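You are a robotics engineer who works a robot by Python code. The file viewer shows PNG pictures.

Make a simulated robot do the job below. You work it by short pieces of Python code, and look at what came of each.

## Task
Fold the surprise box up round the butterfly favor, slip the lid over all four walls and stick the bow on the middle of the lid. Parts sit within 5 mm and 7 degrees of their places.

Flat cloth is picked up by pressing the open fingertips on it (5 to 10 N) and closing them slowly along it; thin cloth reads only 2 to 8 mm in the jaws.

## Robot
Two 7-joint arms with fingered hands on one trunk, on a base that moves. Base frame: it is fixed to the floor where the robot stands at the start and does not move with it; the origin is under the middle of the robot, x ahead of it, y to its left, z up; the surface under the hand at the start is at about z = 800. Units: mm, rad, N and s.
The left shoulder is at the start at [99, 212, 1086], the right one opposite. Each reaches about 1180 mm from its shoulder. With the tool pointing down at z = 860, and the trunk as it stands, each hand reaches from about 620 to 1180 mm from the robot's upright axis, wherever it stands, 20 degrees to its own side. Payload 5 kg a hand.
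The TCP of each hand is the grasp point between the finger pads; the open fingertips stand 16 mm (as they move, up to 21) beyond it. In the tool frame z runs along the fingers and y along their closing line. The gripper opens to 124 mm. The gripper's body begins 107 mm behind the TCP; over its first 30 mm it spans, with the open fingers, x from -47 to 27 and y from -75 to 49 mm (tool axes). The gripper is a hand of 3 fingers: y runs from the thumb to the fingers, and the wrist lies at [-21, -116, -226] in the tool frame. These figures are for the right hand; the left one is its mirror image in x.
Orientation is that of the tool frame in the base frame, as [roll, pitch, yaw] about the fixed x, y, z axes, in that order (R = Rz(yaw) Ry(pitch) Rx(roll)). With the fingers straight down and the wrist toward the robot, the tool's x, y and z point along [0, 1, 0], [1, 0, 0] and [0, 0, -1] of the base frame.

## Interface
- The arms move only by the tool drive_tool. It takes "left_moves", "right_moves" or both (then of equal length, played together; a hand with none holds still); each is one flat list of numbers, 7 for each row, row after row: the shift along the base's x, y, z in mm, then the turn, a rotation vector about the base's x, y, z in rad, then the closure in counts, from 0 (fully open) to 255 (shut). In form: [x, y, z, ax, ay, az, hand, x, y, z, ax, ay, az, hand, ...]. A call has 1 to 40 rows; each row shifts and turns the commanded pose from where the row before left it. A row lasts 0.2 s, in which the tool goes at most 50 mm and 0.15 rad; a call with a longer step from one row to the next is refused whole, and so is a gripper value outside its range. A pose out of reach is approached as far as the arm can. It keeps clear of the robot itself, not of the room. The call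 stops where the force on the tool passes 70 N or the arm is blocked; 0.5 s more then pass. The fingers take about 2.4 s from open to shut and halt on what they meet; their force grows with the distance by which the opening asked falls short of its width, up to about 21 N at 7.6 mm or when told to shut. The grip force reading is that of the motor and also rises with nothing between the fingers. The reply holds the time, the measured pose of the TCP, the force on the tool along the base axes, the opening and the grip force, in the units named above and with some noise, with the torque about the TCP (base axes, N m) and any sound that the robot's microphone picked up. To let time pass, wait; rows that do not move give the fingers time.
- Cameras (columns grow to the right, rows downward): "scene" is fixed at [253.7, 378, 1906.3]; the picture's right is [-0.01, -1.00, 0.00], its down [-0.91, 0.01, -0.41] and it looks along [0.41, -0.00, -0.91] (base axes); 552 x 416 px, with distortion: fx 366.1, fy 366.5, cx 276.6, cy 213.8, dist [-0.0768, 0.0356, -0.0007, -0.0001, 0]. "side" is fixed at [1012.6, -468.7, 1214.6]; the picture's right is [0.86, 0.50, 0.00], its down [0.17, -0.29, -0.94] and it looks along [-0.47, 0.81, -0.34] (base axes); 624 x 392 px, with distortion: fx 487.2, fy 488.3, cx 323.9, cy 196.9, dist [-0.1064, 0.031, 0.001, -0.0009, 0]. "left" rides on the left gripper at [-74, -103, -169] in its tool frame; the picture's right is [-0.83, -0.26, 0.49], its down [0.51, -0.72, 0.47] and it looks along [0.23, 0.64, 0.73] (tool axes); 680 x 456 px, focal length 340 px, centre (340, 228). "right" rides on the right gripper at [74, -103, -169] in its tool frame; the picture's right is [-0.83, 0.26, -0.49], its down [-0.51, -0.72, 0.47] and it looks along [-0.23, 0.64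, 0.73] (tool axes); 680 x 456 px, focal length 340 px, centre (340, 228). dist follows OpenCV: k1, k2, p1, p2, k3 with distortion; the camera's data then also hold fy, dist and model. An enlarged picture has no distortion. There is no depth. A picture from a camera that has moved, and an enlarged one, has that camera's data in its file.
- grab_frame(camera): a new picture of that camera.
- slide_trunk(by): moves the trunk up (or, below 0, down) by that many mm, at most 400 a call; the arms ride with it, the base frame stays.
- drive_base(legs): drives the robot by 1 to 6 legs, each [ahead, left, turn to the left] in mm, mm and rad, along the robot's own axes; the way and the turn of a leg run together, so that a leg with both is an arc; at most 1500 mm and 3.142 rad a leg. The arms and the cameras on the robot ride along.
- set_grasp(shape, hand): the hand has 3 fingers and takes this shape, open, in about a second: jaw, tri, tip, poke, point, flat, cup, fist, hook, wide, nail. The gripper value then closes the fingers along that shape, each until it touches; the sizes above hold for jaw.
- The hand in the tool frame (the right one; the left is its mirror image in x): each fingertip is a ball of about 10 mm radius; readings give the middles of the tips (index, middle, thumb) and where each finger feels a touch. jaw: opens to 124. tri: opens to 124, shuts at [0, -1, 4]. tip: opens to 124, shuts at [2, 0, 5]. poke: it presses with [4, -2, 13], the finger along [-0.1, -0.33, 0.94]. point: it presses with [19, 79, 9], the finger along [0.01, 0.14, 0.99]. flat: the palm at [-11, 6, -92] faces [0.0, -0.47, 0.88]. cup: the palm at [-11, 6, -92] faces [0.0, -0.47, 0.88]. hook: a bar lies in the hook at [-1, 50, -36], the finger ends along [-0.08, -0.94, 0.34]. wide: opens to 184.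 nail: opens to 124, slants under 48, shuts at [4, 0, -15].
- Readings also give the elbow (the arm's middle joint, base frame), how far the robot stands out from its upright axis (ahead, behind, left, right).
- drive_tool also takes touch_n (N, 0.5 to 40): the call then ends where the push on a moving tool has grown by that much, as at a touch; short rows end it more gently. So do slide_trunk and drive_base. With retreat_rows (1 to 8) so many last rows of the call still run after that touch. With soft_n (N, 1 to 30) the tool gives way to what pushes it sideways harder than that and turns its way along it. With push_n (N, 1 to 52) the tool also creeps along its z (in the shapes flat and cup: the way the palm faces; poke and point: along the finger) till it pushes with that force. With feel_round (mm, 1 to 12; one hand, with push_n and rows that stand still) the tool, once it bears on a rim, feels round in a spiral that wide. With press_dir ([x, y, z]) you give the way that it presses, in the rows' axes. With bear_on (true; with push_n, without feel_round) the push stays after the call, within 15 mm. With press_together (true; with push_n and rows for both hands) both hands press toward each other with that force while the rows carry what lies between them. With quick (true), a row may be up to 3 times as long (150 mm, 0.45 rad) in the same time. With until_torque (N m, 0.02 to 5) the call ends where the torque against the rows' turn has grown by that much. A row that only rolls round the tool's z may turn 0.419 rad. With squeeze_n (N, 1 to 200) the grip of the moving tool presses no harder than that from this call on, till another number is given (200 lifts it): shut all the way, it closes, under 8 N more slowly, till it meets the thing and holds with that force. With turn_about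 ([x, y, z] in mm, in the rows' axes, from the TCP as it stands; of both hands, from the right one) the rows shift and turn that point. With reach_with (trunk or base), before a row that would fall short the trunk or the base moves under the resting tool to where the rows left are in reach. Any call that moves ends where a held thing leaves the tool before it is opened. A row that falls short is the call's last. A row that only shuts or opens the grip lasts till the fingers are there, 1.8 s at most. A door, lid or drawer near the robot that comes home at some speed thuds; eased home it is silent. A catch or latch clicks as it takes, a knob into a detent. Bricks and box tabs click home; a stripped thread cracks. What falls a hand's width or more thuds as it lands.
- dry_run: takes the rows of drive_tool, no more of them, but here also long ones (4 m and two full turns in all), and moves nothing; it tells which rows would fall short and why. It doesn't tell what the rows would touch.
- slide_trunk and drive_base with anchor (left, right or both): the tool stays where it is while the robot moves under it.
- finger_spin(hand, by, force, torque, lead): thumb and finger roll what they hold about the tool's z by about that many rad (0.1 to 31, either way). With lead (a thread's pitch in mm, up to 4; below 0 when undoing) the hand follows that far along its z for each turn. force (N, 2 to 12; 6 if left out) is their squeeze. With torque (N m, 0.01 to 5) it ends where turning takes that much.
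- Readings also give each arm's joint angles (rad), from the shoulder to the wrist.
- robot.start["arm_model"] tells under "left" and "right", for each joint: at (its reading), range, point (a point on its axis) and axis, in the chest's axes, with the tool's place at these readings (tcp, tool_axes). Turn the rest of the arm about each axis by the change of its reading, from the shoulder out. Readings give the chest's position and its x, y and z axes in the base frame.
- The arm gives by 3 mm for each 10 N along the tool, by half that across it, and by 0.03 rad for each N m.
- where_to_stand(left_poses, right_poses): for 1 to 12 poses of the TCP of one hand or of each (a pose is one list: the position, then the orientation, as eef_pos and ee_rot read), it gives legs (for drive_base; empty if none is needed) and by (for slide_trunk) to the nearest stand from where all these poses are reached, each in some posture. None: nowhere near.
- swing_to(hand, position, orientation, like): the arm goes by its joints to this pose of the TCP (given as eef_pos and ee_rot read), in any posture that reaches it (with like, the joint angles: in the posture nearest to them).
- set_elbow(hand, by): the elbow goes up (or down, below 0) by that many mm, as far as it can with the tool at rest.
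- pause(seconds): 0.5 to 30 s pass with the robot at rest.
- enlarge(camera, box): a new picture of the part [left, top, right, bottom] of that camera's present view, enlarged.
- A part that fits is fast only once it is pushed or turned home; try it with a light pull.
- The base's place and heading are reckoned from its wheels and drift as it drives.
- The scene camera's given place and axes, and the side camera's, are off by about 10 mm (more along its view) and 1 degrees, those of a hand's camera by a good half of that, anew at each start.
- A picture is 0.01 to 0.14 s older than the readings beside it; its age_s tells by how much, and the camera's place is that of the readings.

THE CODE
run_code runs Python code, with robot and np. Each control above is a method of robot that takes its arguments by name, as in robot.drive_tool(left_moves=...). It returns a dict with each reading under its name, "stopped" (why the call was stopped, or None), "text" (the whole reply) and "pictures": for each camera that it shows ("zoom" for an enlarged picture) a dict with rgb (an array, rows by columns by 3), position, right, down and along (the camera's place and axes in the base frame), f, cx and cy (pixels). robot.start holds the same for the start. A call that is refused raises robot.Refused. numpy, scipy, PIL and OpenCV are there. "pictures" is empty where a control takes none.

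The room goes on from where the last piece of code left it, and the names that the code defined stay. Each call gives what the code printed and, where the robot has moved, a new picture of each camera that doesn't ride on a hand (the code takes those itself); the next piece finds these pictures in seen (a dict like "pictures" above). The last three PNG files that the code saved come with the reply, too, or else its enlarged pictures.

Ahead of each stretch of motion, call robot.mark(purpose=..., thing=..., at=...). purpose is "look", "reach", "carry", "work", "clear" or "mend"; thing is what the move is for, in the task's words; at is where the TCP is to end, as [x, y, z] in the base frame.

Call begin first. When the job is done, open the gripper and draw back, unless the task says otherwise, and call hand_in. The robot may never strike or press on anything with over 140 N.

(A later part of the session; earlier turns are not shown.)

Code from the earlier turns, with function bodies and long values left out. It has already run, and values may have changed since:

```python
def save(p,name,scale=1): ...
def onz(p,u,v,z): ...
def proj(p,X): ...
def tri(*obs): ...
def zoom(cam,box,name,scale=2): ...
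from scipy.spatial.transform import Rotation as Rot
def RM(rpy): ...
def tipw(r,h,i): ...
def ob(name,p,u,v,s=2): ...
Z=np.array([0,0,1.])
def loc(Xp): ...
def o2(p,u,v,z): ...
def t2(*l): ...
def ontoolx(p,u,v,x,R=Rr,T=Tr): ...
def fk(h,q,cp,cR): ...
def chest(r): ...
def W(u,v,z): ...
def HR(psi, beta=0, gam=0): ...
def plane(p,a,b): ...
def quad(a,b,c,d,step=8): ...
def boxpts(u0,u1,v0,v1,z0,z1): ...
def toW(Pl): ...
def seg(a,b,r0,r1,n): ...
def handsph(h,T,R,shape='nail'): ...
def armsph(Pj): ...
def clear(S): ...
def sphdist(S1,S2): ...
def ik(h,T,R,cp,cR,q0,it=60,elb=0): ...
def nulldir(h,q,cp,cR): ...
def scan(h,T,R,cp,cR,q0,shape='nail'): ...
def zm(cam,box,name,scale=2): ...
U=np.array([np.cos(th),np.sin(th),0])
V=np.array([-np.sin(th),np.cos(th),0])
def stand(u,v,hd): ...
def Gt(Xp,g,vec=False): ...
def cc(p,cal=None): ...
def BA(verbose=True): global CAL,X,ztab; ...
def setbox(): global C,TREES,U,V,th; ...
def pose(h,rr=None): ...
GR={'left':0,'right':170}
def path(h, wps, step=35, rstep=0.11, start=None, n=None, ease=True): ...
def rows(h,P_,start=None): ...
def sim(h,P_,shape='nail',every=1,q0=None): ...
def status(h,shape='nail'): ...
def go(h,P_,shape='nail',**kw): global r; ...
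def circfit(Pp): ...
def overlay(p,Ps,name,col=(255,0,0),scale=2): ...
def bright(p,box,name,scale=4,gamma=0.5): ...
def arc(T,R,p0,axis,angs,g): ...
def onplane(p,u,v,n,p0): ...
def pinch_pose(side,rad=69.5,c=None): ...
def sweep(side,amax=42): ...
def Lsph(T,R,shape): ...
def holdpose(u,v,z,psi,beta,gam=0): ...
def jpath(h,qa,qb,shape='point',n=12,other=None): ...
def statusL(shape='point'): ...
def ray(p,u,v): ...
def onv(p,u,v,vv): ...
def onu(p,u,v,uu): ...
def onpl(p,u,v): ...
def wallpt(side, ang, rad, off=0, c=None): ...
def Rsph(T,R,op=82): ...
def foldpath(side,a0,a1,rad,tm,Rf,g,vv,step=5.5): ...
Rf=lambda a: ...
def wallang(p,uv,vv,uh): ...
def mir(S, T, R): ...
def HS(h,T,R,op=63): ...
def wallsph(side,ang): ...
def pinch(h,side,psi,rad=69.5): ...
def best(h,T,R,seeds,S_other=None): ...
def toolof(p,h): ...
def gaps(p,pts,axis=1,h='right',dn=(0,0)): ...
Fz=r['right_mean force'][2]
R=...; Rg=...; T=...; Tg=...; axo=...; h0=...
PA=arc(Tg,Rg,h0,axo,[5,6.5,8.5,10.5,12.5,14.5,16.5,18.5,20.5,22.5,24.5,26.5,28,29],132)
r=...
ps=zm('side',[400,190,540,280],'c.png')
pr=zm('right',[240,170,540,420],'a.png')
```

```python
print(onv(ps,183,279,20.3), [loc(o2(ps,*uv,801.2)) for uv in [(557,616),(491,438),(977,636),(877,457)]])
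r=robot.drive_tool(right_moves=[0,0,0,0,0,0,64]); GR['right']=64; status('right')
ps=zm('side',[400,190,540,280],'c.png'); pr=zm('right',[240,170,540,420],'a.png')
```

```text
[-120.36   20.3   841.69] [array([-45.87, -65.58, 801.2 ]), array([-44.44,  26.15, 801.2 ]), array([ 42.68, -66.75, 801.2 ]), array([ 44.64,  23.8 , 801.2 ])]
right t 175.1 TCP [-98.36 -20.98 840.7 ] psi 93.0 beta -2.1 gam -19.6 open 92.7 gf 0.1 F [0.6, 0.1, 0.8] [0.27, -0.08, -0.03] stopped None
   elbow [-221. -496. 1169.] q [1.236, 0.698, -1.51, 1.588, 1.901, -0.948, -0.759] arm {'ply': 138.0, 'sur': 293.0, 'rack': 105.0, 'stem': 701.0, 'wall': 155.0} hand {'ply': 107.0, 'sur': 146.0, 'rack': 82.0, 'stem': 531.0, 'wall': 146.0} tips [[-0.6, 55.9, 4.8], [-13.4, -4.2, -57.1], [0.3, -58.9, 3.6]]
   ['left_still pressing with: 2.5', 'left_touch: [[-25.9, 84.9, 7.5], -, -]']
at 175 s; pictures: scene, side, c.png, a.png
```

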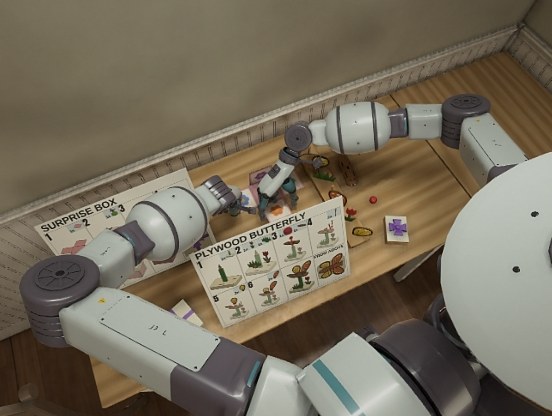

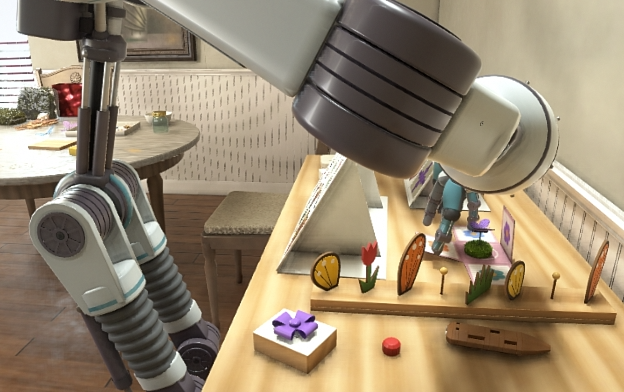

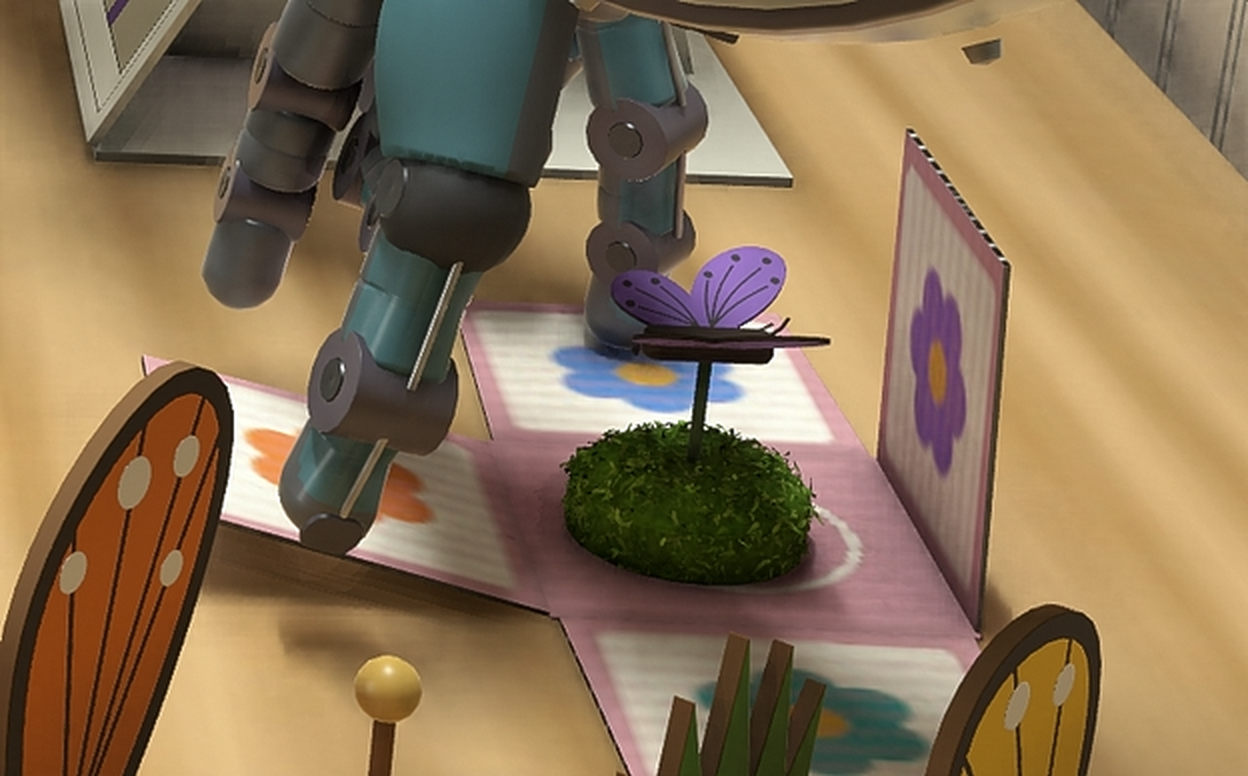

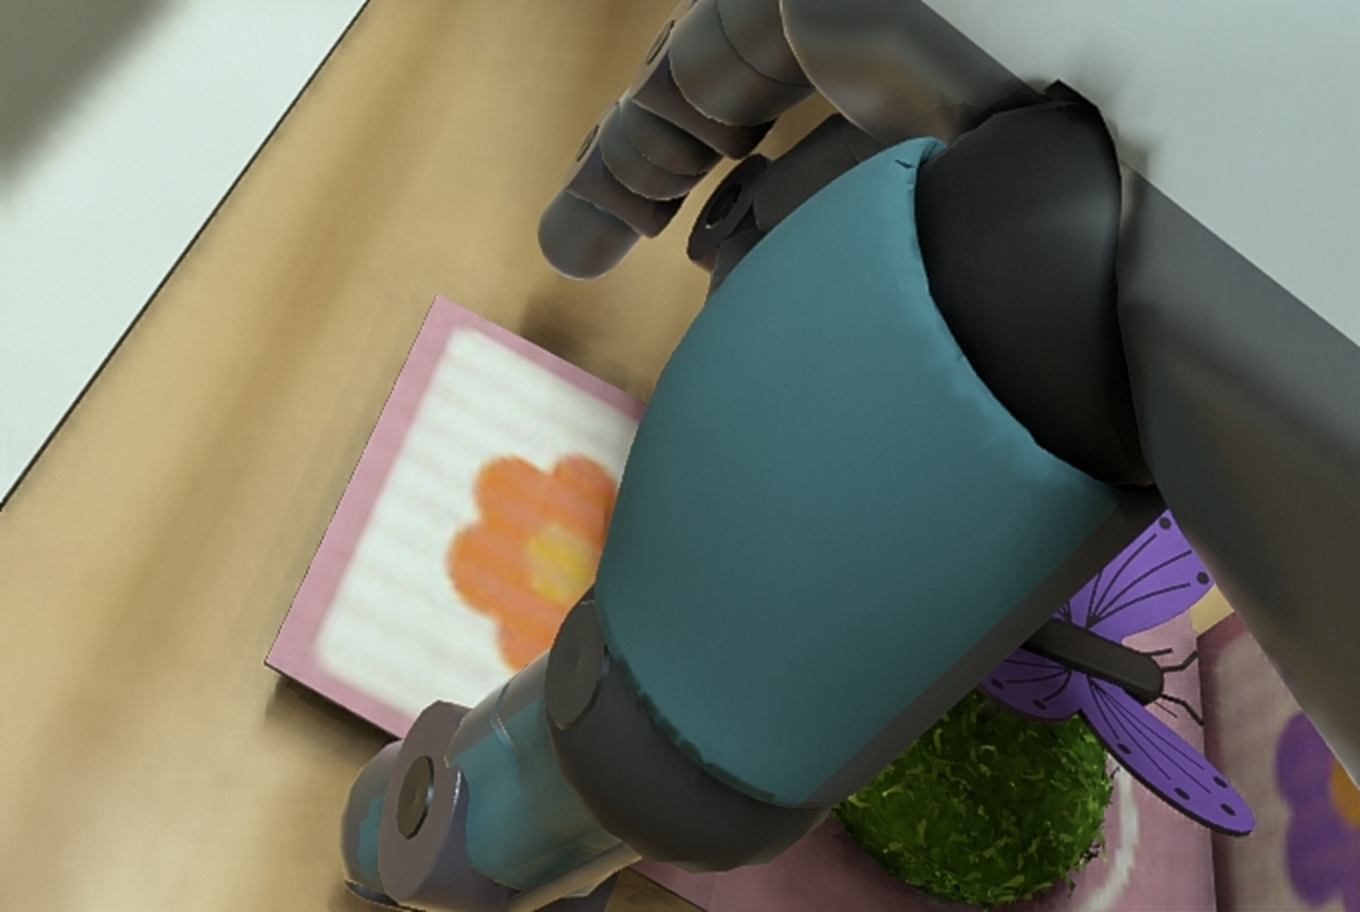

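```python
a=onv(ps,143,356,20.4); ao=np.degrees(np.arctan2(a[2]-800.6,-(a[0]+44.6))); print(a,ao)
cp,cR=chest(r); TL,RL=pose('left'); q=r['left_joint angles']
for du,dv in [(0,0),(20,0),(40,0),(45,0),(40,-10),(45,-15)]:
    Tn=TL+U*du+V*dv; q1,ok=ik('left',Tn,RL,cp,cR,q); Pj=fk('left',q1,cp,cR)[2]; print(du,dv,loc(Pj[3]).round(),clear(armsph(Pj)),clear(Lsph(Tn,RL,'point')))
def SLat(T,R): return Lsph(T,R,'point')+seg(T+R@np.array([0,-50,-75.]),T+R@np.array([-23,37,-31.]),15,12,4)
bc=np.array([-0.8+42,-20.8]); SL=SLat(TL+U*42,RL); tmid=np.array([0,-1.0,4.0])
for gam in (9,0,-10,-20):
    R_=HR(90,0,gam); S_=[Rsph(wallpt((-1,0),a,71)-R_@tmid,R_) for a in (14,40,60,80,100,113)]
    print(gam,[round(sphdist(SL,s)) for s in S_],[round(sphdist(wallsph((1,0),93),s)) for s in S_],[min(clear(s).values()) for s in S_])
```

```text
[-128.3    20.4   821.59] 14.079304860765653
0 0 [-312.  466. 1325.] {'ply': 30.0, 'sur': 79.0, 'rack': 326.0, 'stem': 258.0, 'wall': 262.0} {'ply': 58.0, 'sur': 40.0, 'rack': 246.0, 'stem': 386.0, 'wall': 193.0}
20 0 [-304.  457. 1325.] {'ply': 42.0, 'sur': 63.0, 'rack': 328.0, 'stem': 263.0, 'wall': 242.0} {'ply': 77.0, 'sur': 32.0, 'rack': 246.0, 'stem': 393.0, 'wall': 173.0}
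40 0 [-296.  447. 1326.] {'ply': 55.0, 'sur': 47.0, 'rack': 331.0, 'stem': 270.0, 'wall': 222.0} {'ply': 97.0, 'sur': 24.0, 'rack': 246.0, 'stem': 401.0, 'wall': 153.0}
45 0 [-294.  444. 1326.] {'ply': 58.0, 'sur': 43.0, 'rack': 332.0, 'stem': 271.0, 'wall': 217.0} {'ply': 102.0, 'sur': 21.0, 'rack': 246.0, 'stem': 403.0, 'wall': 148.0}
40 -10 [-291.  442. 1324.] {'ply': 56.0, 'sur': 52.0, 'rack': 323.0, 'stem': 273.0, 'wall': 222.0} {'ply': 98.0, 'sur': 31.0, 'rack': 236.0, 'stem': 410.0, 'wall': 153.0}
45 -15 [-287.  436. 1324.] {'ply': 60.0, 'sur': 51.0, 'rack': 319.0, 'stem': 277.0, 'wall': 217.0} {'ply': 103.0, 'sur': 33.0, 'rack': 231.0, 'stem': 417.0, 'wall': 148.0}
9 [65, 54, 49, 32, 20, 11] [131, 115, 98, 77, 54, 38] [55.0, 71.0, 79.0, 81.0, 84.0, 83.0]
0 [62, 57, 43, 26, 16, 8] [121, 109, 91, 70, 47, 31] [66.0, 78.0, 79.0, 82.0, 84.0, 84.0]
-10 [55, 51, 36, 22, 10, 5] [100, 100, 84, 63, 40, 24] [76.0, 79.0, 79.0, 83.0, 81.0, 65.0]
-20 [49, 46, 32, 19, 6, 5] [75, 81, 75, 56, 32, 16] [73.0, 79.0, 79.0, 67.0, 43.0, 27.0]
at 175 s; pictures: none, as the robot has not moved
```

```python
bc=np.array([-0.3,-20.6]); R_=HR(89.4,0,0); tmid=np.array([0,-1.2,4.2])
Tq=wallpt((-1,0),14.1,72,1.2)-R_@tmid
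P1=path('right',[(Tq+Z*8+U*3,HR(90.5,-0.5,-6),64),(Tq,R_,64)],step=12,rstep=0.08)
robot.mark(purpose='reach',thing='surprise box wall',at=[float(x) for x in Tq])
go('right',P1,'nail'); print(loc(tipw(r,'right',0)),loc(tipw(r,'right',2)),loc(wallpt((-1,0),14.1,72,1.2)))
pr=zm('right',[240,170,540,420],'a.png'); T_,Rr_=toolof(pr,'right'); print(loc(T_),loc(Tq))
ps=zm('side',[400,190,540,280],'c.png')
```

```text
right t 176.9 TCP [-114.83  -18.84  820.2 ] psi 89.4 beta -0.1 gam -0.0 open 92.8 gf 0.0 F [0.8, -0.7, -0.9] None stopped None
   elbow [-233. -531. 1187.] q [1.257, 0.78, -1.63, 1.852, 1.34, -0.67, -0.391] arm {'ply': 72.0, 'sur': 303.0, 'rack': 85.0, 'stem': 669.0, 'wall': 254.0} hand {'ply': 52.0, 'sur': 145.0, 'rack': 66.0, 'stem': 519.0, 'wall': 245.0} tips [[-0.6, 55.9, 4.8], [-13.4, -4.2, -57.1], [0.3, -58.9, 3.6]]
   ['left_still pressing with: 2.5', 'left_touch: [[-24.8, 85.7, 8.0], -, -]']
[-113.68   37.06  815.49] [-115.72  -77.73  816.51] [-115.12  -20.6   816.98]
[-115.04  -16.67  821.16] [-115.11  -19.4   821.18]
at 177 s; pictures: scene, side, a.png, c.png
```

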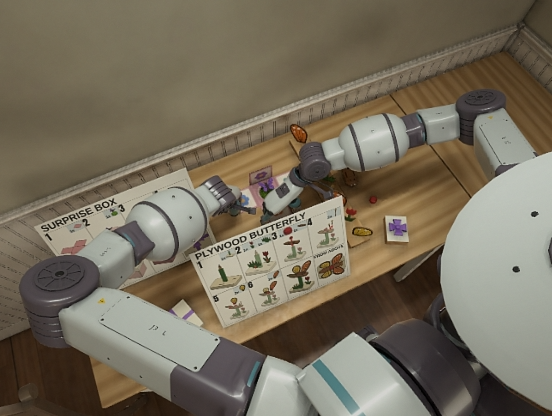

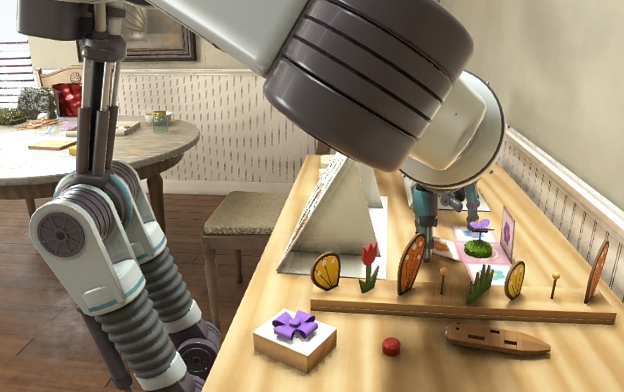

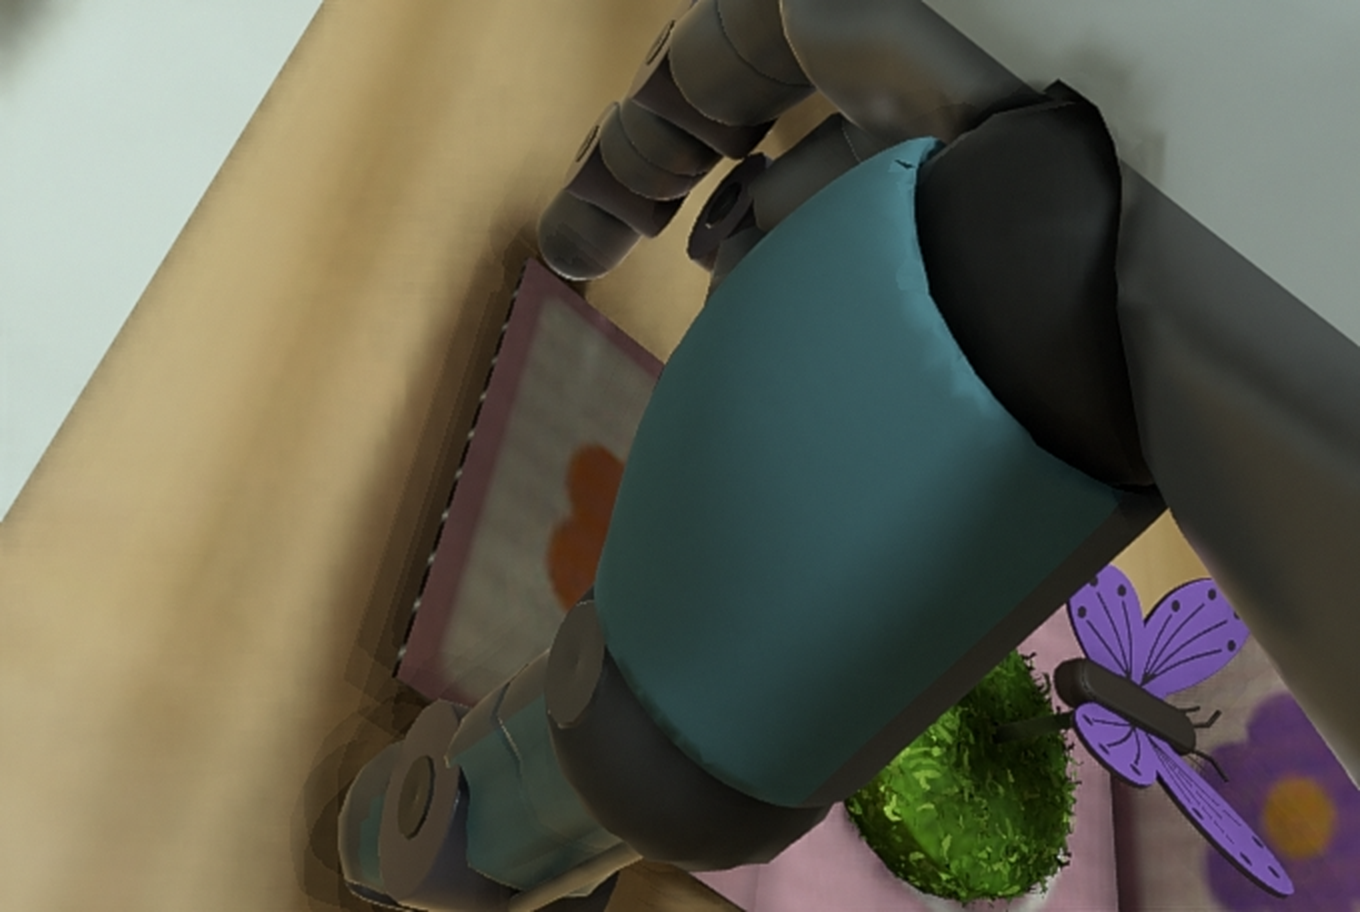

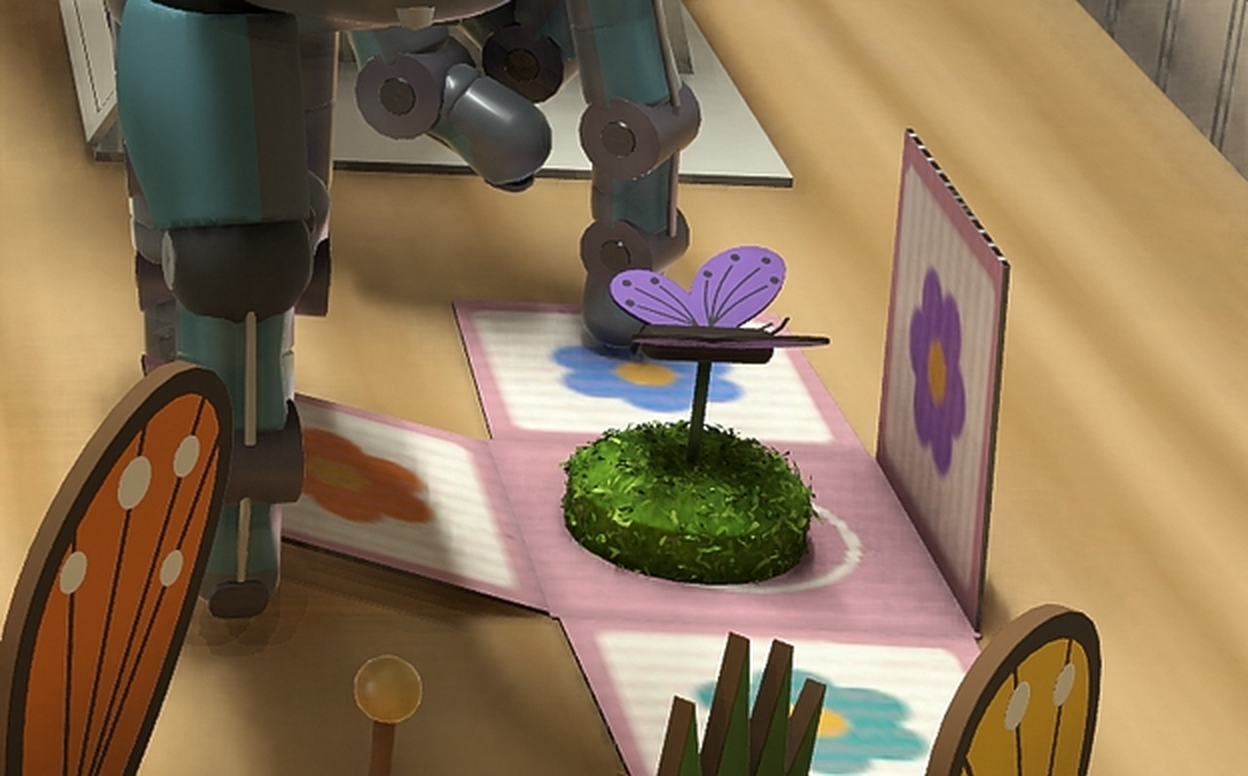

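```python
r=robot.drive_tool(right_moves=[0,0,0,0,0,0,105]*3,squeeze_n=4.5); GR['right']=105; status('right')
if r['right_gripper_force']>3 and 75<r['right_gripper_width']<86:
    robot.mark(purpose='carry',thing='surprise box',at=[float(x) for x in pose('right')[0]+U*38])
    st=[3,7,9,9,7,3]
    r=robot.drive_tool(right_moves=[float(x) for s in st for x in [*(U*s),0,0,0,105]],left_moves=[float(x) for s in st for x in [*(U*s),0,0,0,0]]); status('right'); statusL()
    r=robot.drive_tool(left_moves=[0,0,0,0,0,0,0]*2,push_n=3,bear_on=True,press_dir=[0,0,-1]); print(r['left_wrist_force'],r['stopped'])
ps=zm('side',[420,190,560,280],'c.png'); pz=zm('scene',[215,145,315,220],'a.png')
```

```text
right t 178.3 TCP [-115.06  -18.85  820.6 ] psi 89.5 beta -0.0 gam 0.1 open 76.7 gf 4.7 F [-0.4, -0.6, 0.1] [-0.18, -0.54, 0.18] stopped None
   elbow [-234. -530. 1186.] q [1.258, 0.78, -1.63, 1.854, 1.34, -0.67, -0.391] arm {'ply': 71.0, 'sur': 302.0, 'rack': 86.0, 'stem': 669.0, 'wall': 255.0} hand {'ply': 51.0, 'sur': 145.0, 'rack': 66.0, 'stem': 518.0, 'wall': 245.0} tips [[-0.1, 47.7, 4.7], [-12.1, -5.0, -65.6], [0.8, -49.5, 3.6]]
   ['left_still pressing with: 2.5', 'left_touch: [[-25.1, 84.8, 6.8], -, -]', 'right_touch: [[-1.1, 41.6, 3.7], -, [-0.1, -41.1, 3.8]]']
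right t 180.0 TCP [-77.   -19.07 821.7 ] psi 89.5 beta -0.0 gam -0.0 open 76.6 gf 4.4 F [-0.4, -0.8, 0.2] None stopped None
   elbow [-221. -519. 1189.] q [1.281, 0.754, -1.623, 1.759, 1.452, -0.677, -0.503] arm {'ply': 101.0, 'sur': 296.0, 'rack': 96.0, 'stem': 680.0, 'wall': 216.0} hand {'ply': 84.0, 'sur': 143.0, 'rack': 67.0, 'stem': 530.0, 'wall': 207.0} tips [[-0.1, 47.7, 4.7], [-11.9, -4.0, -68.6], [-0.9, -50.0, 4.2]]
   ['left_touch: [[-25.0, 84.0, 9.1], -, -]', 'right_touch: [[-1.0, 40.9, 3.1], -, [-0.5, -41.8, 3.1]]']
left t 180.0 TCP [-20.23 137.19 834.6 ] tip [ 34.2   85.21 802.67] psi -29.8 beta 15.8 gam -5.6 F [-0.1, 1.2, 3.2] None stopped None
   elbow [-301.  449. 1325.] q [1.716, 0.595, -2.131, 1.695, 1.082, -0.728, 0.661] arm {'ply': 53.0, 'sur': 49.0, 'rack': 332.0, 'stem': 269.0, 'wall': 224.0} hand {'ply': 95.0, 'sur': 25.0, 'rack': 247.0, 'stem': 400.0, 'wall': 156.0} tips [[-18.6, 76.4, -0.6], [13.9, -9.4, -68.3], [-23.1, 36.8, -31.3]]
[-0.5, 1.6, 3.3] None
at 181 s; pictures: scene, side, c.png, a.png
```

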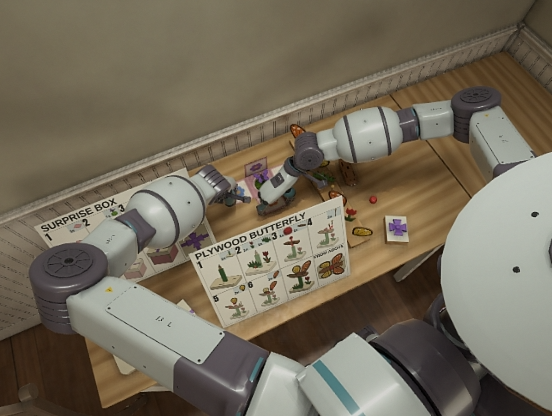

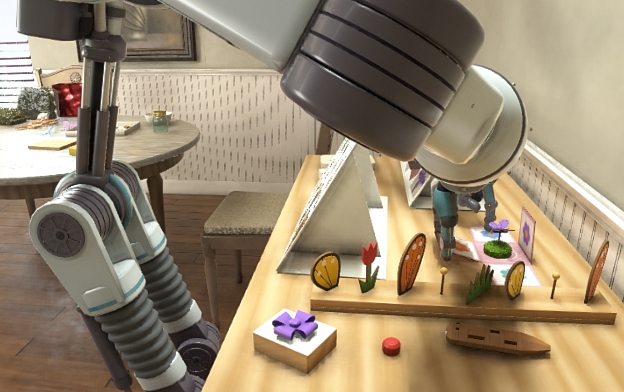

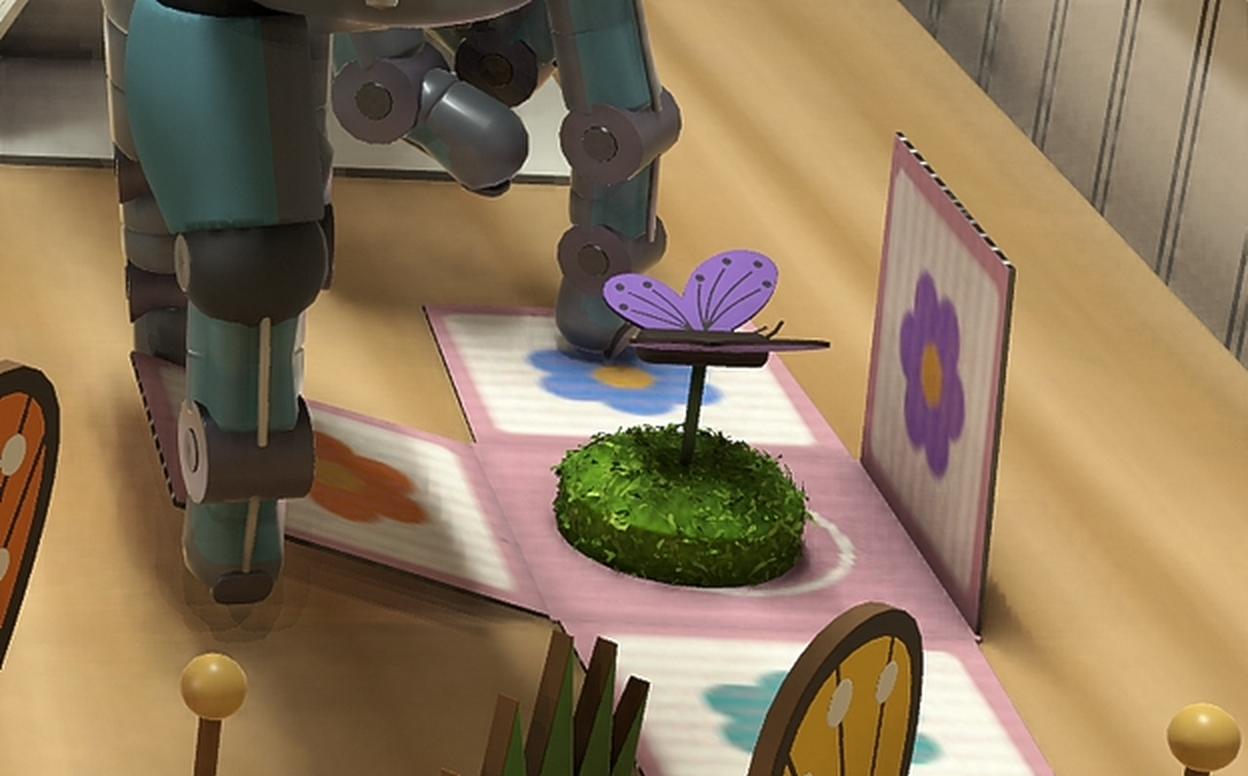

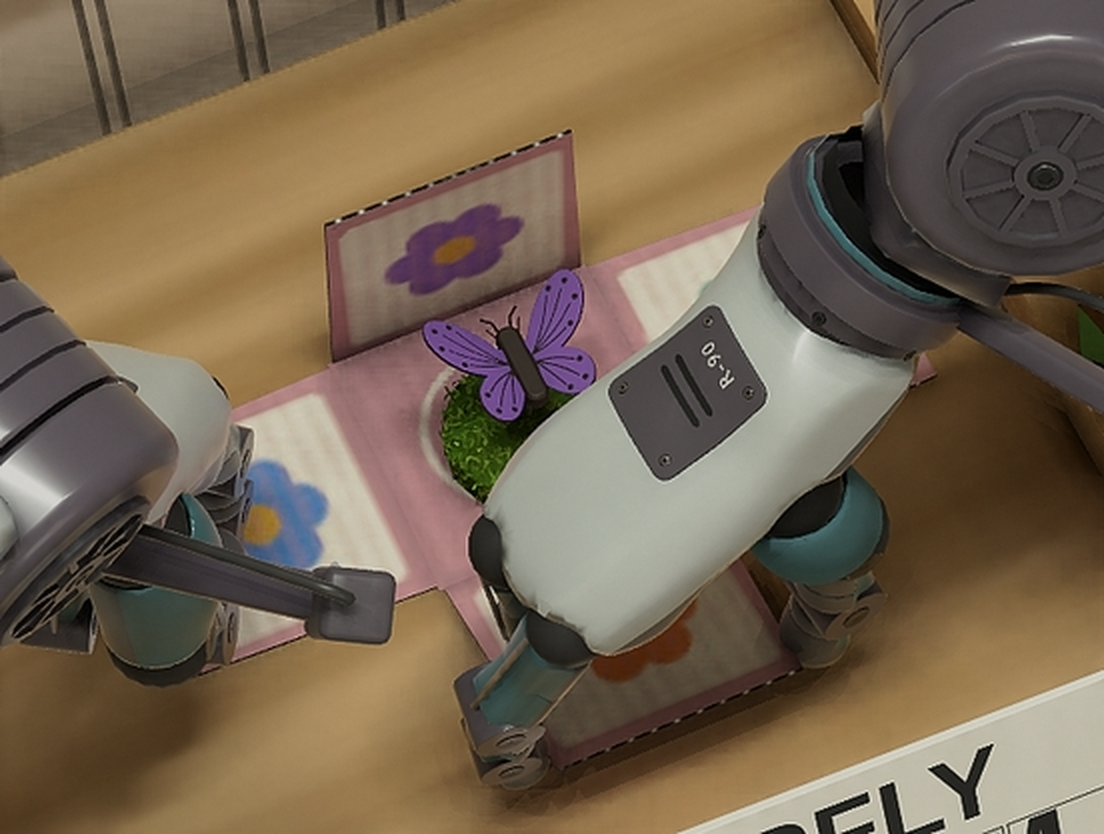

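```python
c1=np.array([loc(o2(ps,*uv,801.2)) for uv in [(556,619),(473,442),(977,639),(862,460)]]); print(c1,c1.mean(0))
bc=c1.mean(0)[:2]; print(wallang(ps,(1014,267),-61.5,c1[2][0]+0.1),wallang(ps,(898,133),20.2,c1[3][0]+0.1))
a_,b_=tipw(r,'right',0),tipw(r,'right',2); T,R=pose('right'); tm=R.T@((a_+b_)/2-T); m_=loc((a_+b_)/2); uh=bc[0]-44.7
rad=np.hypot(m_[0]-uh,m_[2]-800.6); a0=np.degrees(np.arctan2(m_[2]-800.6,uh-m_[0])); print(tm,rad,a0)
P2=foldpath((-1,0),a0,86,rad,tm,lambda a:HR(89.5,0,0),105,np.array([bc[0],m_[1]]))
SL=SLat(*pose('left')); print([round(sphdist(SL,Rsph(a,b))) for a,b,g in P2])
robot.mark(purpose='work',thing='surprise box wall',at=[float(x) for x in P2[-1][0]])
go('right',P2,'nail'); print(r['left_wrist_force'])
ps=zm('side',[430,170,580,280],'c.png'); pr=zm('right',[240,170,540,420],'a.png')
```

```text
[[ -8.5  -64.71 801.2 ]
 [ -7.64  26.4  801.2 ]
 [ 80.14 -65.87 801.2 ]
 [ 82.16  24.67 801.2 ]] [ 36.54 -19.88 801.2 ]
(array([ 76.6, -61.5, 886.1]), np.float64(92.4), np.float64(85.6)) (array([ 77.3,  20.2, 885.4]), np.float64(93.3), np.float64(85.0))
[-0.5  -1.15  4.45] 70.5250133185586 13.655524630635451
[60, 59, 58, 57, 56, 55, 52, 48, 43, 38, 34, 30, 26, 23]
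right t 183.8 TCP [-12.33 -16.68 876.  ] psi 89.5 beta -0.1 gam -0.0 open 71.7 gf 1.7 F [-1.1, -0.5, 0.1] None stopped None
   elbow [-203. -507. 1210.] q [1.349, 0.726, -1.557, 1.656, 1.607, -0.778, -0.623] arm {'ply': 153.0, 'sur': 292.0, 'rack': 153.0, 'stem': 707.0, 'wall': 151.0} hand {'ply': 122.0, 'sur': 144.0, 'rack': 90.0, 'stem': 553.0, 'wall': 142.0} tips [[-0.2, 42.7, 4.7], [-11.9, -4.0, -65.6], [-0.5, -44.0, 3.9]]
   ['left_still pressing with: 3', 'left_touch: [[-25.6, 85.3, 7.2], -, -]', 'right_touch: [[-7.8, 39.8, 4.8], -, -]']
[0.5, 0.2, 4.0]
at 184 s; pictures: scene, side, c.png, a.png
```

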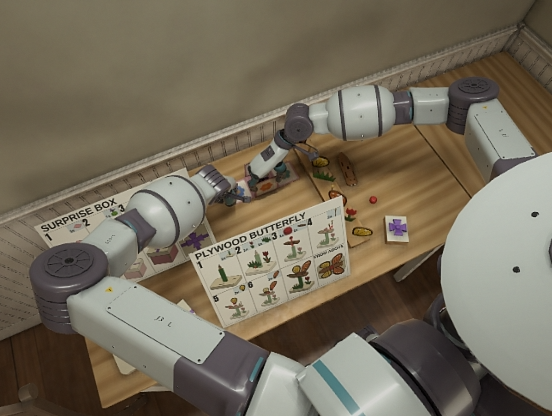

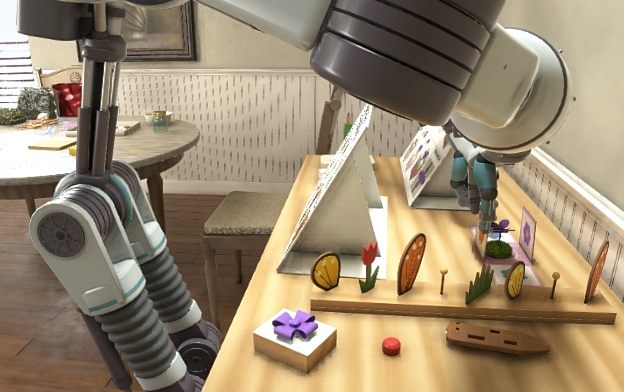

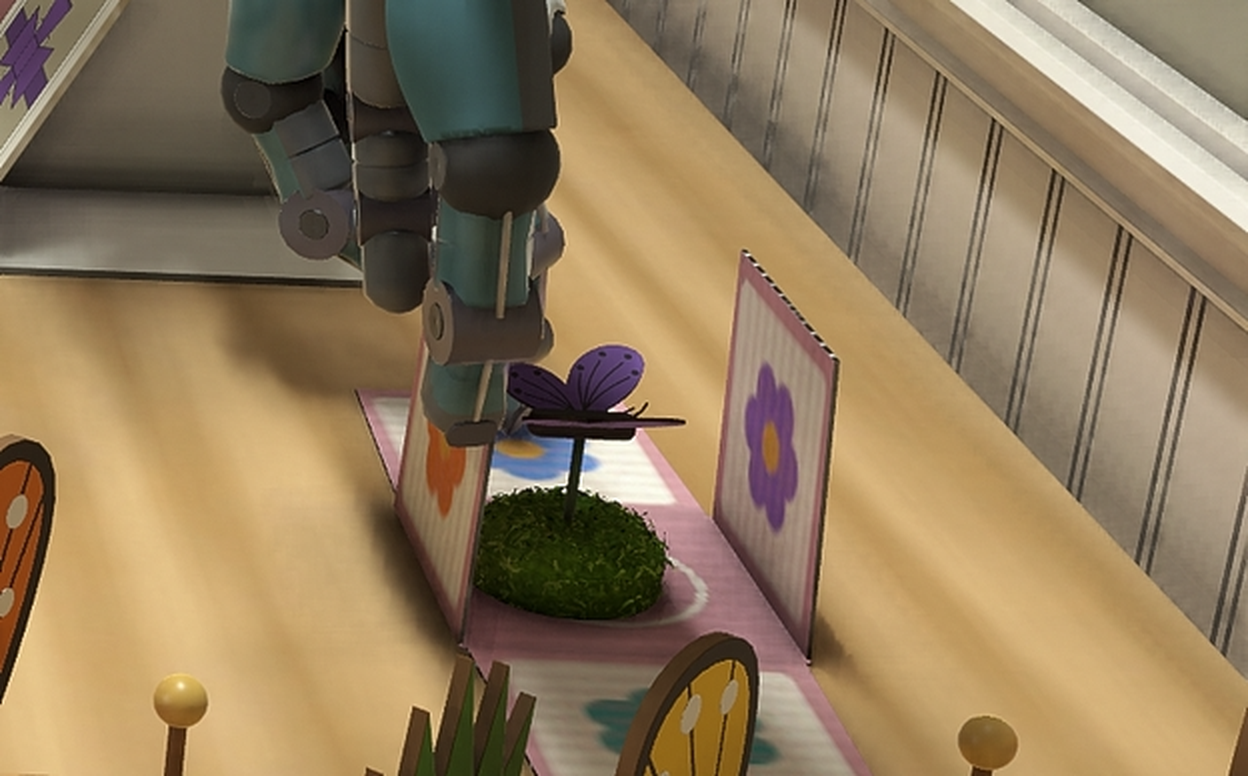

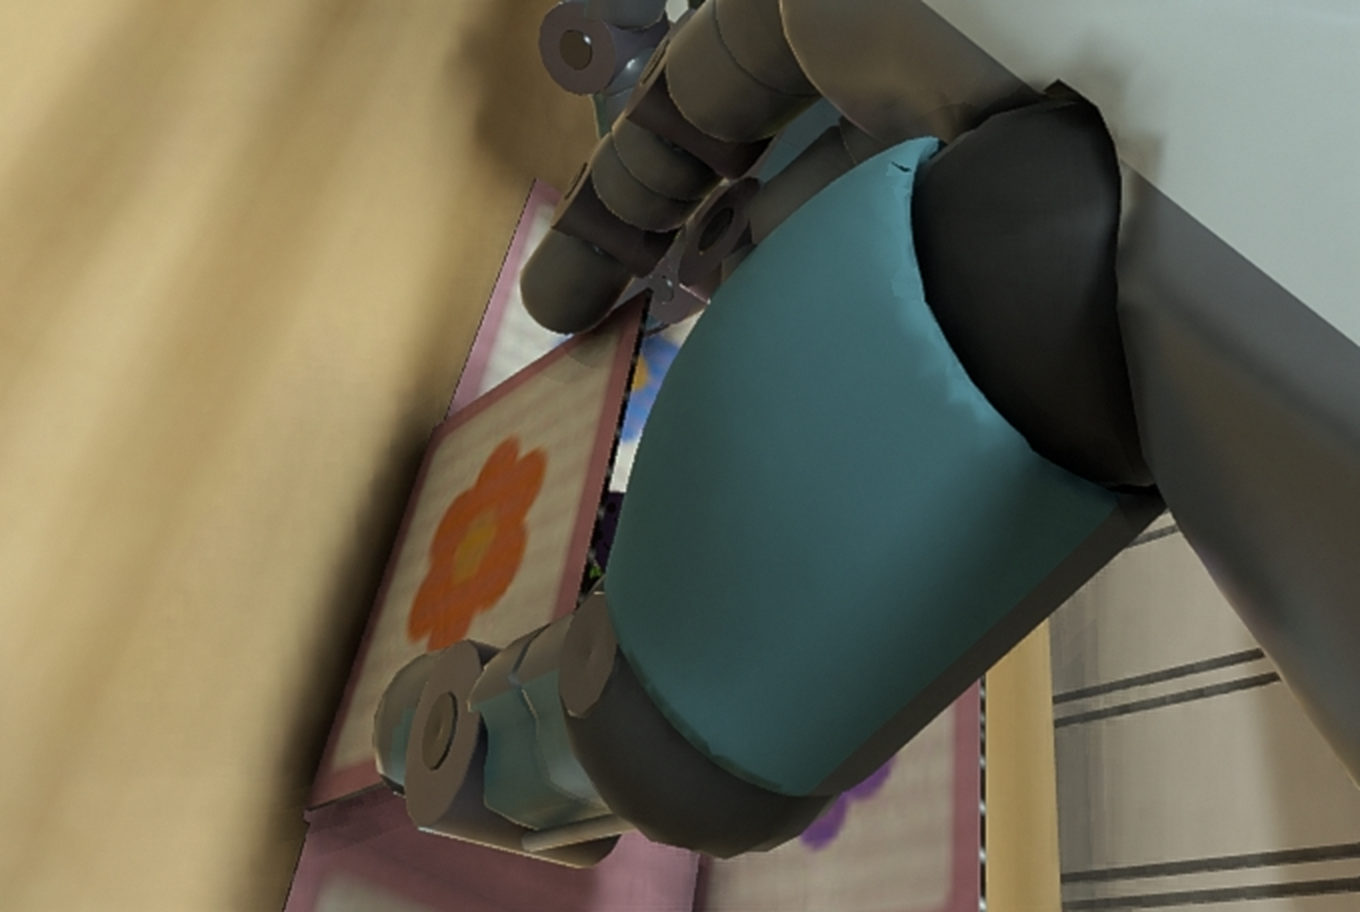

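```python
T,R=pose('right'); R_=HR(89.4,0,4); tm=np.array([1.0,-0.8,-5.5]); cv=np.array([bc[0],-27.0])
Pp=[(T-Z*3-V*3-U*1,R,120),(T-Z*6-V*7-U*1,R_,136),(T-Z*7-V*9.5-U*1,R_,136)]+[(wallpt((-1,0),a,73,9.8,c=cv)-R_@tm,R_,136) for a in (97,101,105,108,110.5,112)]
print([loc(p[0]).round(1) for p in Pp],[round(sphdist(SL,Rsph(a,b,58))) for a,b,g in Pp])
robot.mark(purpose='work',thing='surprise box wall',at=[float(x) for x in Pp[-1][0]])
go('right',Pp,'nail'); print(loc(tipw(r,'right',0)),loc(tipw(r,'right',2)))
ps=zm('side',[460,195,560,275],'c.png'); pl=zm('left',[280,0,560,190],'a.png')
```

```text
[array([-13.3, -19.7, 873. ]), array([-13.3, -23.7, 870. ]), array([-13.3, -26.2, 869. ]), array([ -7.6, -26.2, 868.8]), array([ -2.5, -26.2, 868.7]), array([  2.7, -26.2, 868.2]), array([  6.5, -26.2, 867.6]), array([  9.6, -26.2, 867. ]), array([ 11.5, -26.2, 866.5])] [27, 33, 36, 33, 30, 27, 25, 23, 22]
right t 185.1 TCP [-13.39 -29.04 868.1 ] psi 89.5 beta 0.3 gam 3.7 open 71.0 gf 3.9 F [-0.6, -0.3, -1.0] None stopped stopped in row 5 (right hand): the held thing left the tool; the commanded pose is now the measured one
   elbow [-212. -518. 1215.] q [1.353, 0.752, -1.588, 1.702, 1.515, -0.724, -0.586] arm {'ply': 143.0, 'sur': 300.0, 'rack': 150.0, 'stem': 707.0, 'wall': 169.0} hand {'ply': 114.0, 'sur': 156.0, 'rack': 76.0, 'stem': 562.0, 'wall': 158.0} tips [[0.8, 38.9, 4.8], [-13.2, -4.8, -66.3], [0.4, -40.2, 3.7]]
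   ['left_still pressing with: 3', 'left_touch: [[-25.2, 84.0, 7.2], -, -]', 'stopped in row 5 (right hand): the held thing left the tool; the commanded pose is now the measured one']
[-13.52   9.85 863.08] [-13.92 -69.25 864.57]
at 186 s; pictures: scene, side, c.png, a.png
```

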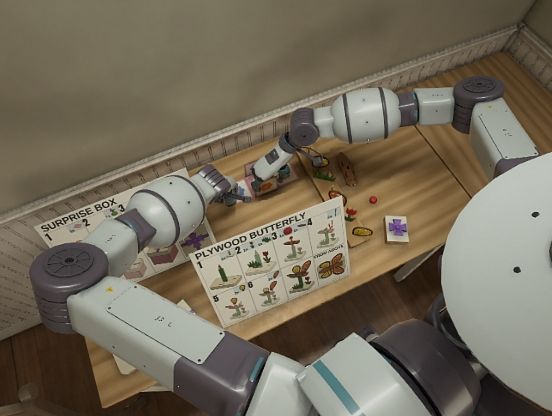

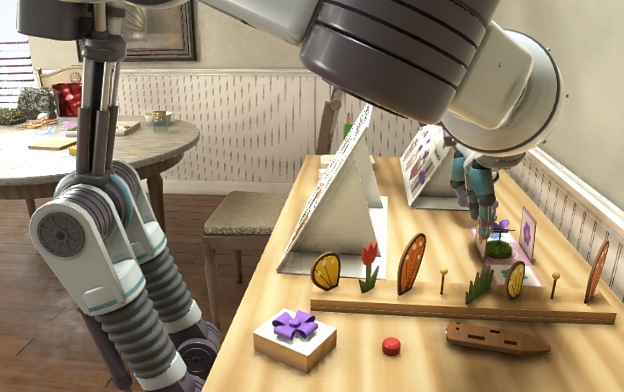

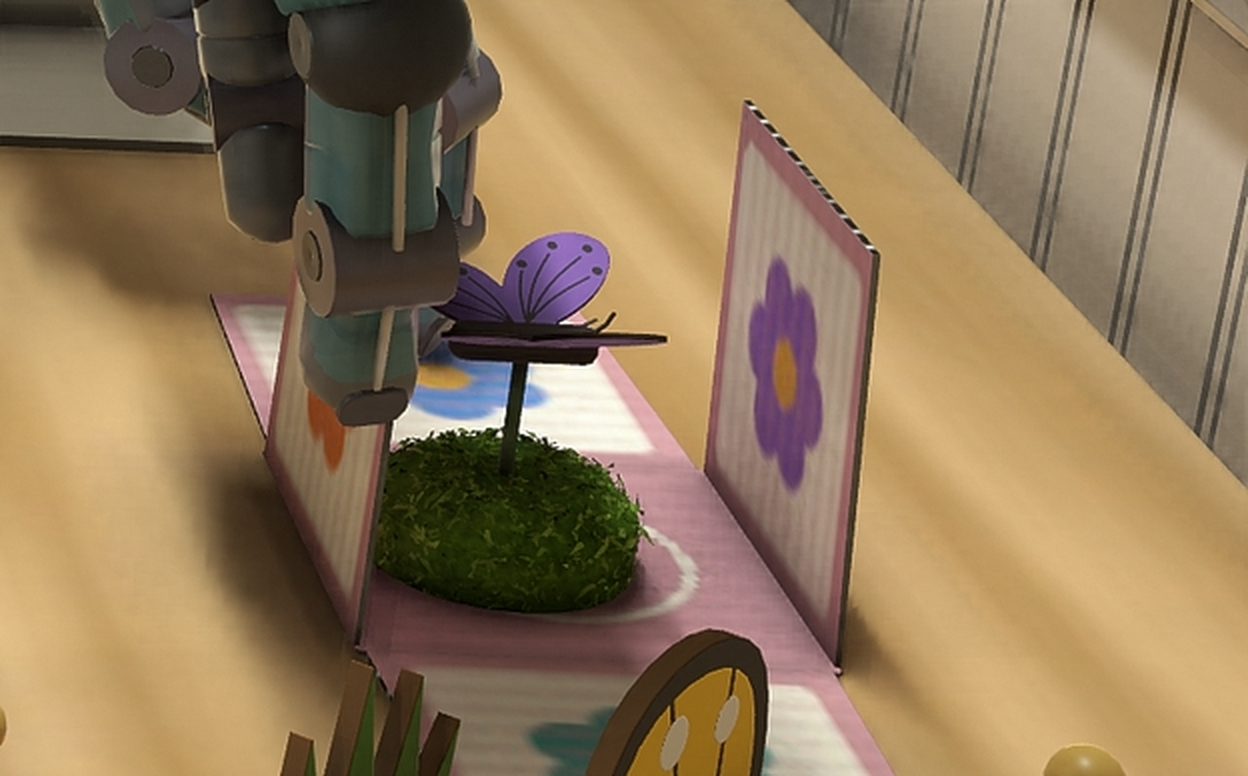

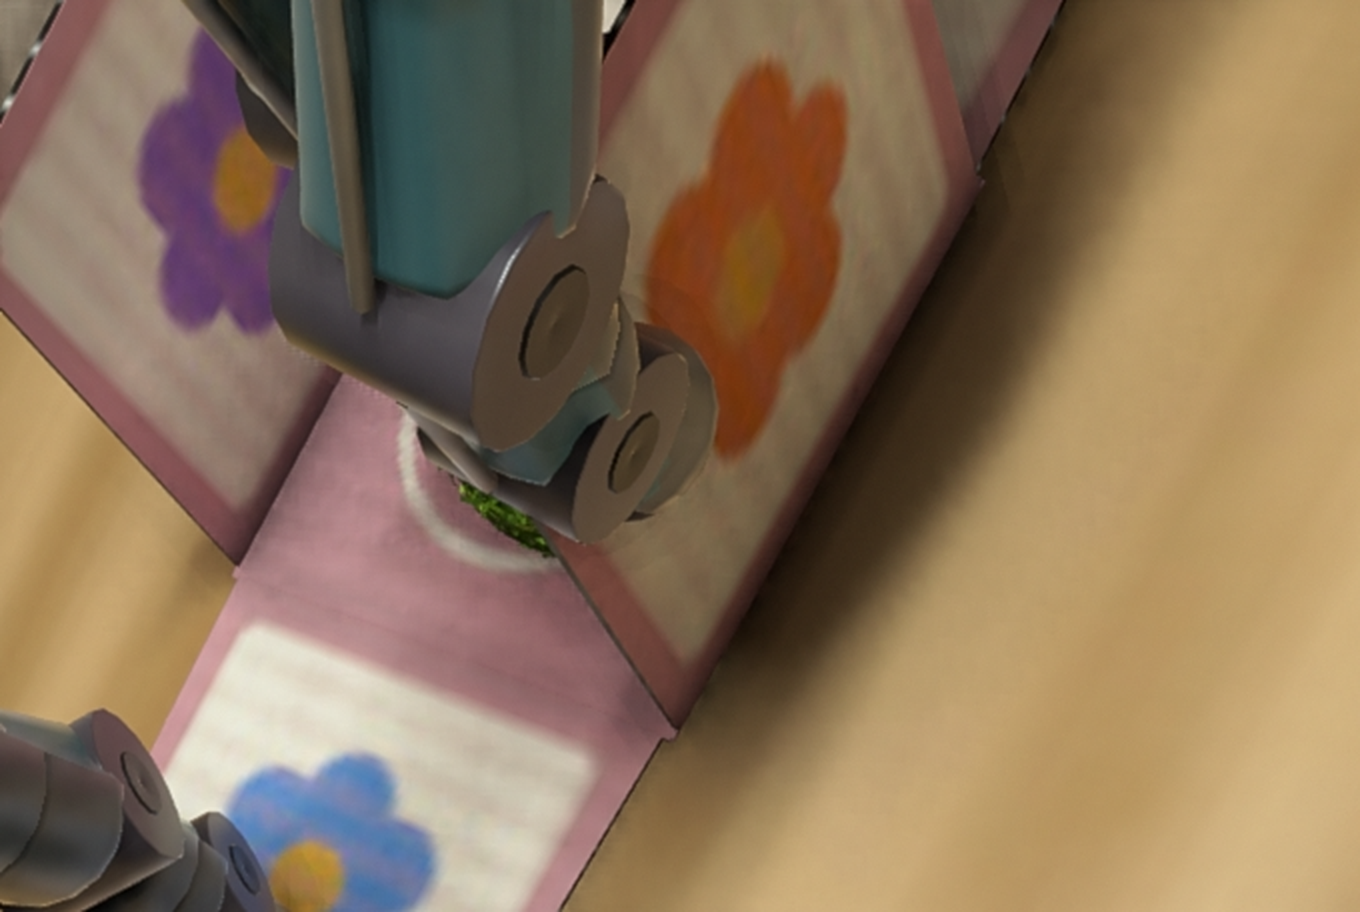

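```python
r=robot.drive_tool(right_moves=[0,0,0,0,0,0,136],squeeze_n=8); GR['right']=136; status('right')
ti=np.array(r['right_fingertips'][0]); T,R=pose('right'); print(loc(T+R@ti))
Pp=[(wallpt((-1,0),a,72,9.3,c=np.array([bc[0],8.0]))-R_@ti,R_,136) for a in (96,100,104,107.5,110,111.5)]
print([loc(p[0]).round(1) for p in Pp],[round(sphdist(SL,Rsph(a,b,58))) for a,b,g in Pp])
go('right',Pp,'nail'); print(loc(tipw(r,'right',0)),loc(tipw(r,'right',2)))
ps=zm('side',[460,195,560,275],'c.png'); pl=zm('left',[280,0,560,190],'a.png')
```

```text
right t 188.7 TCP [-13.13 -28.93 868.1 ] psi 89.5 beta 0.3 gam 3.7 open 70.4 gf 7.3 F [0.2, -0.6, 0.0] [-0.28, 0.09, 0.06] stopped None
   elbow [-212. -518. 1215.] q [1.353, 0.752, -1.587, 1.702, 1.517, -0.724, -0.586] arm {'ply': 143.0, 'sur': 300.0, 'rack': 150.0, 'stem': 708.0, 'wall': 169.0} hand {'ply': 114.0, 'sur': 156.0, 'rack': 76.0, 'stem': 562.0, 'wall': 158.0} tips [[1.2, 35.1, 3.3], [-12.1, -3.0, -71.2], [0.0, -36.7, 2.5]]
   ['left_still pressing with: 3', 'left_touch: [[-25.4, 84.8, 7.0], -, -]', 'right_touch: [-, -, [-9.4, -32.7, 4.2]]']
[-13.79   6.16 864.57]
[array([ -9.3, -27.1, 876.6]), array([ -4.2, -27.1, 876.5]), array([  0.8, -27.1, 876.1]), array([  5.2, -27.1, 875.4]), array([  8.3, -27.1, 874.8]), array([ 10.2, -27.1, 874.4])] [33, 31, 29, 26, 25, 24]
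right t 190.5 TCP [  9.94 -24.94 875.6 ] psi 89.4 beta -0.1 gam 4.1 open 70.5 gf 8.0 F [0.1, -0.8, 0.5] None stopped None
   elbow [-206. -510. 1215.] q [1.353, 0.731, -1.56, 1.642, 1.566, -0.742, -0.648] arm {'ply': 159.0, 'sur': 299.0, 'rack': 150.0, 'stem': 716.0, 'wall': 146.0} hand {'ply': 134.0, 'sur': 156.0, 'rack': 83.0, 'stem': 568.0, 'wall': 137.0} tips [[1.4, 34.4, 2.7], [-12.1, -3.0, -71.2], [0.3, -35.8, 2.8]]
   ['left_still pressing with: 3', 'left_touch: [[-24.7, 85.1, 7.0], -, -]', 'right_touch: [[-6.0, 34.7, 13.4], -, -]']
[  9.07   9.47 872.9 ] [  9.49 -60.73 872.69]
at 191 s; pictures: scene, side, c.png, a.png
```

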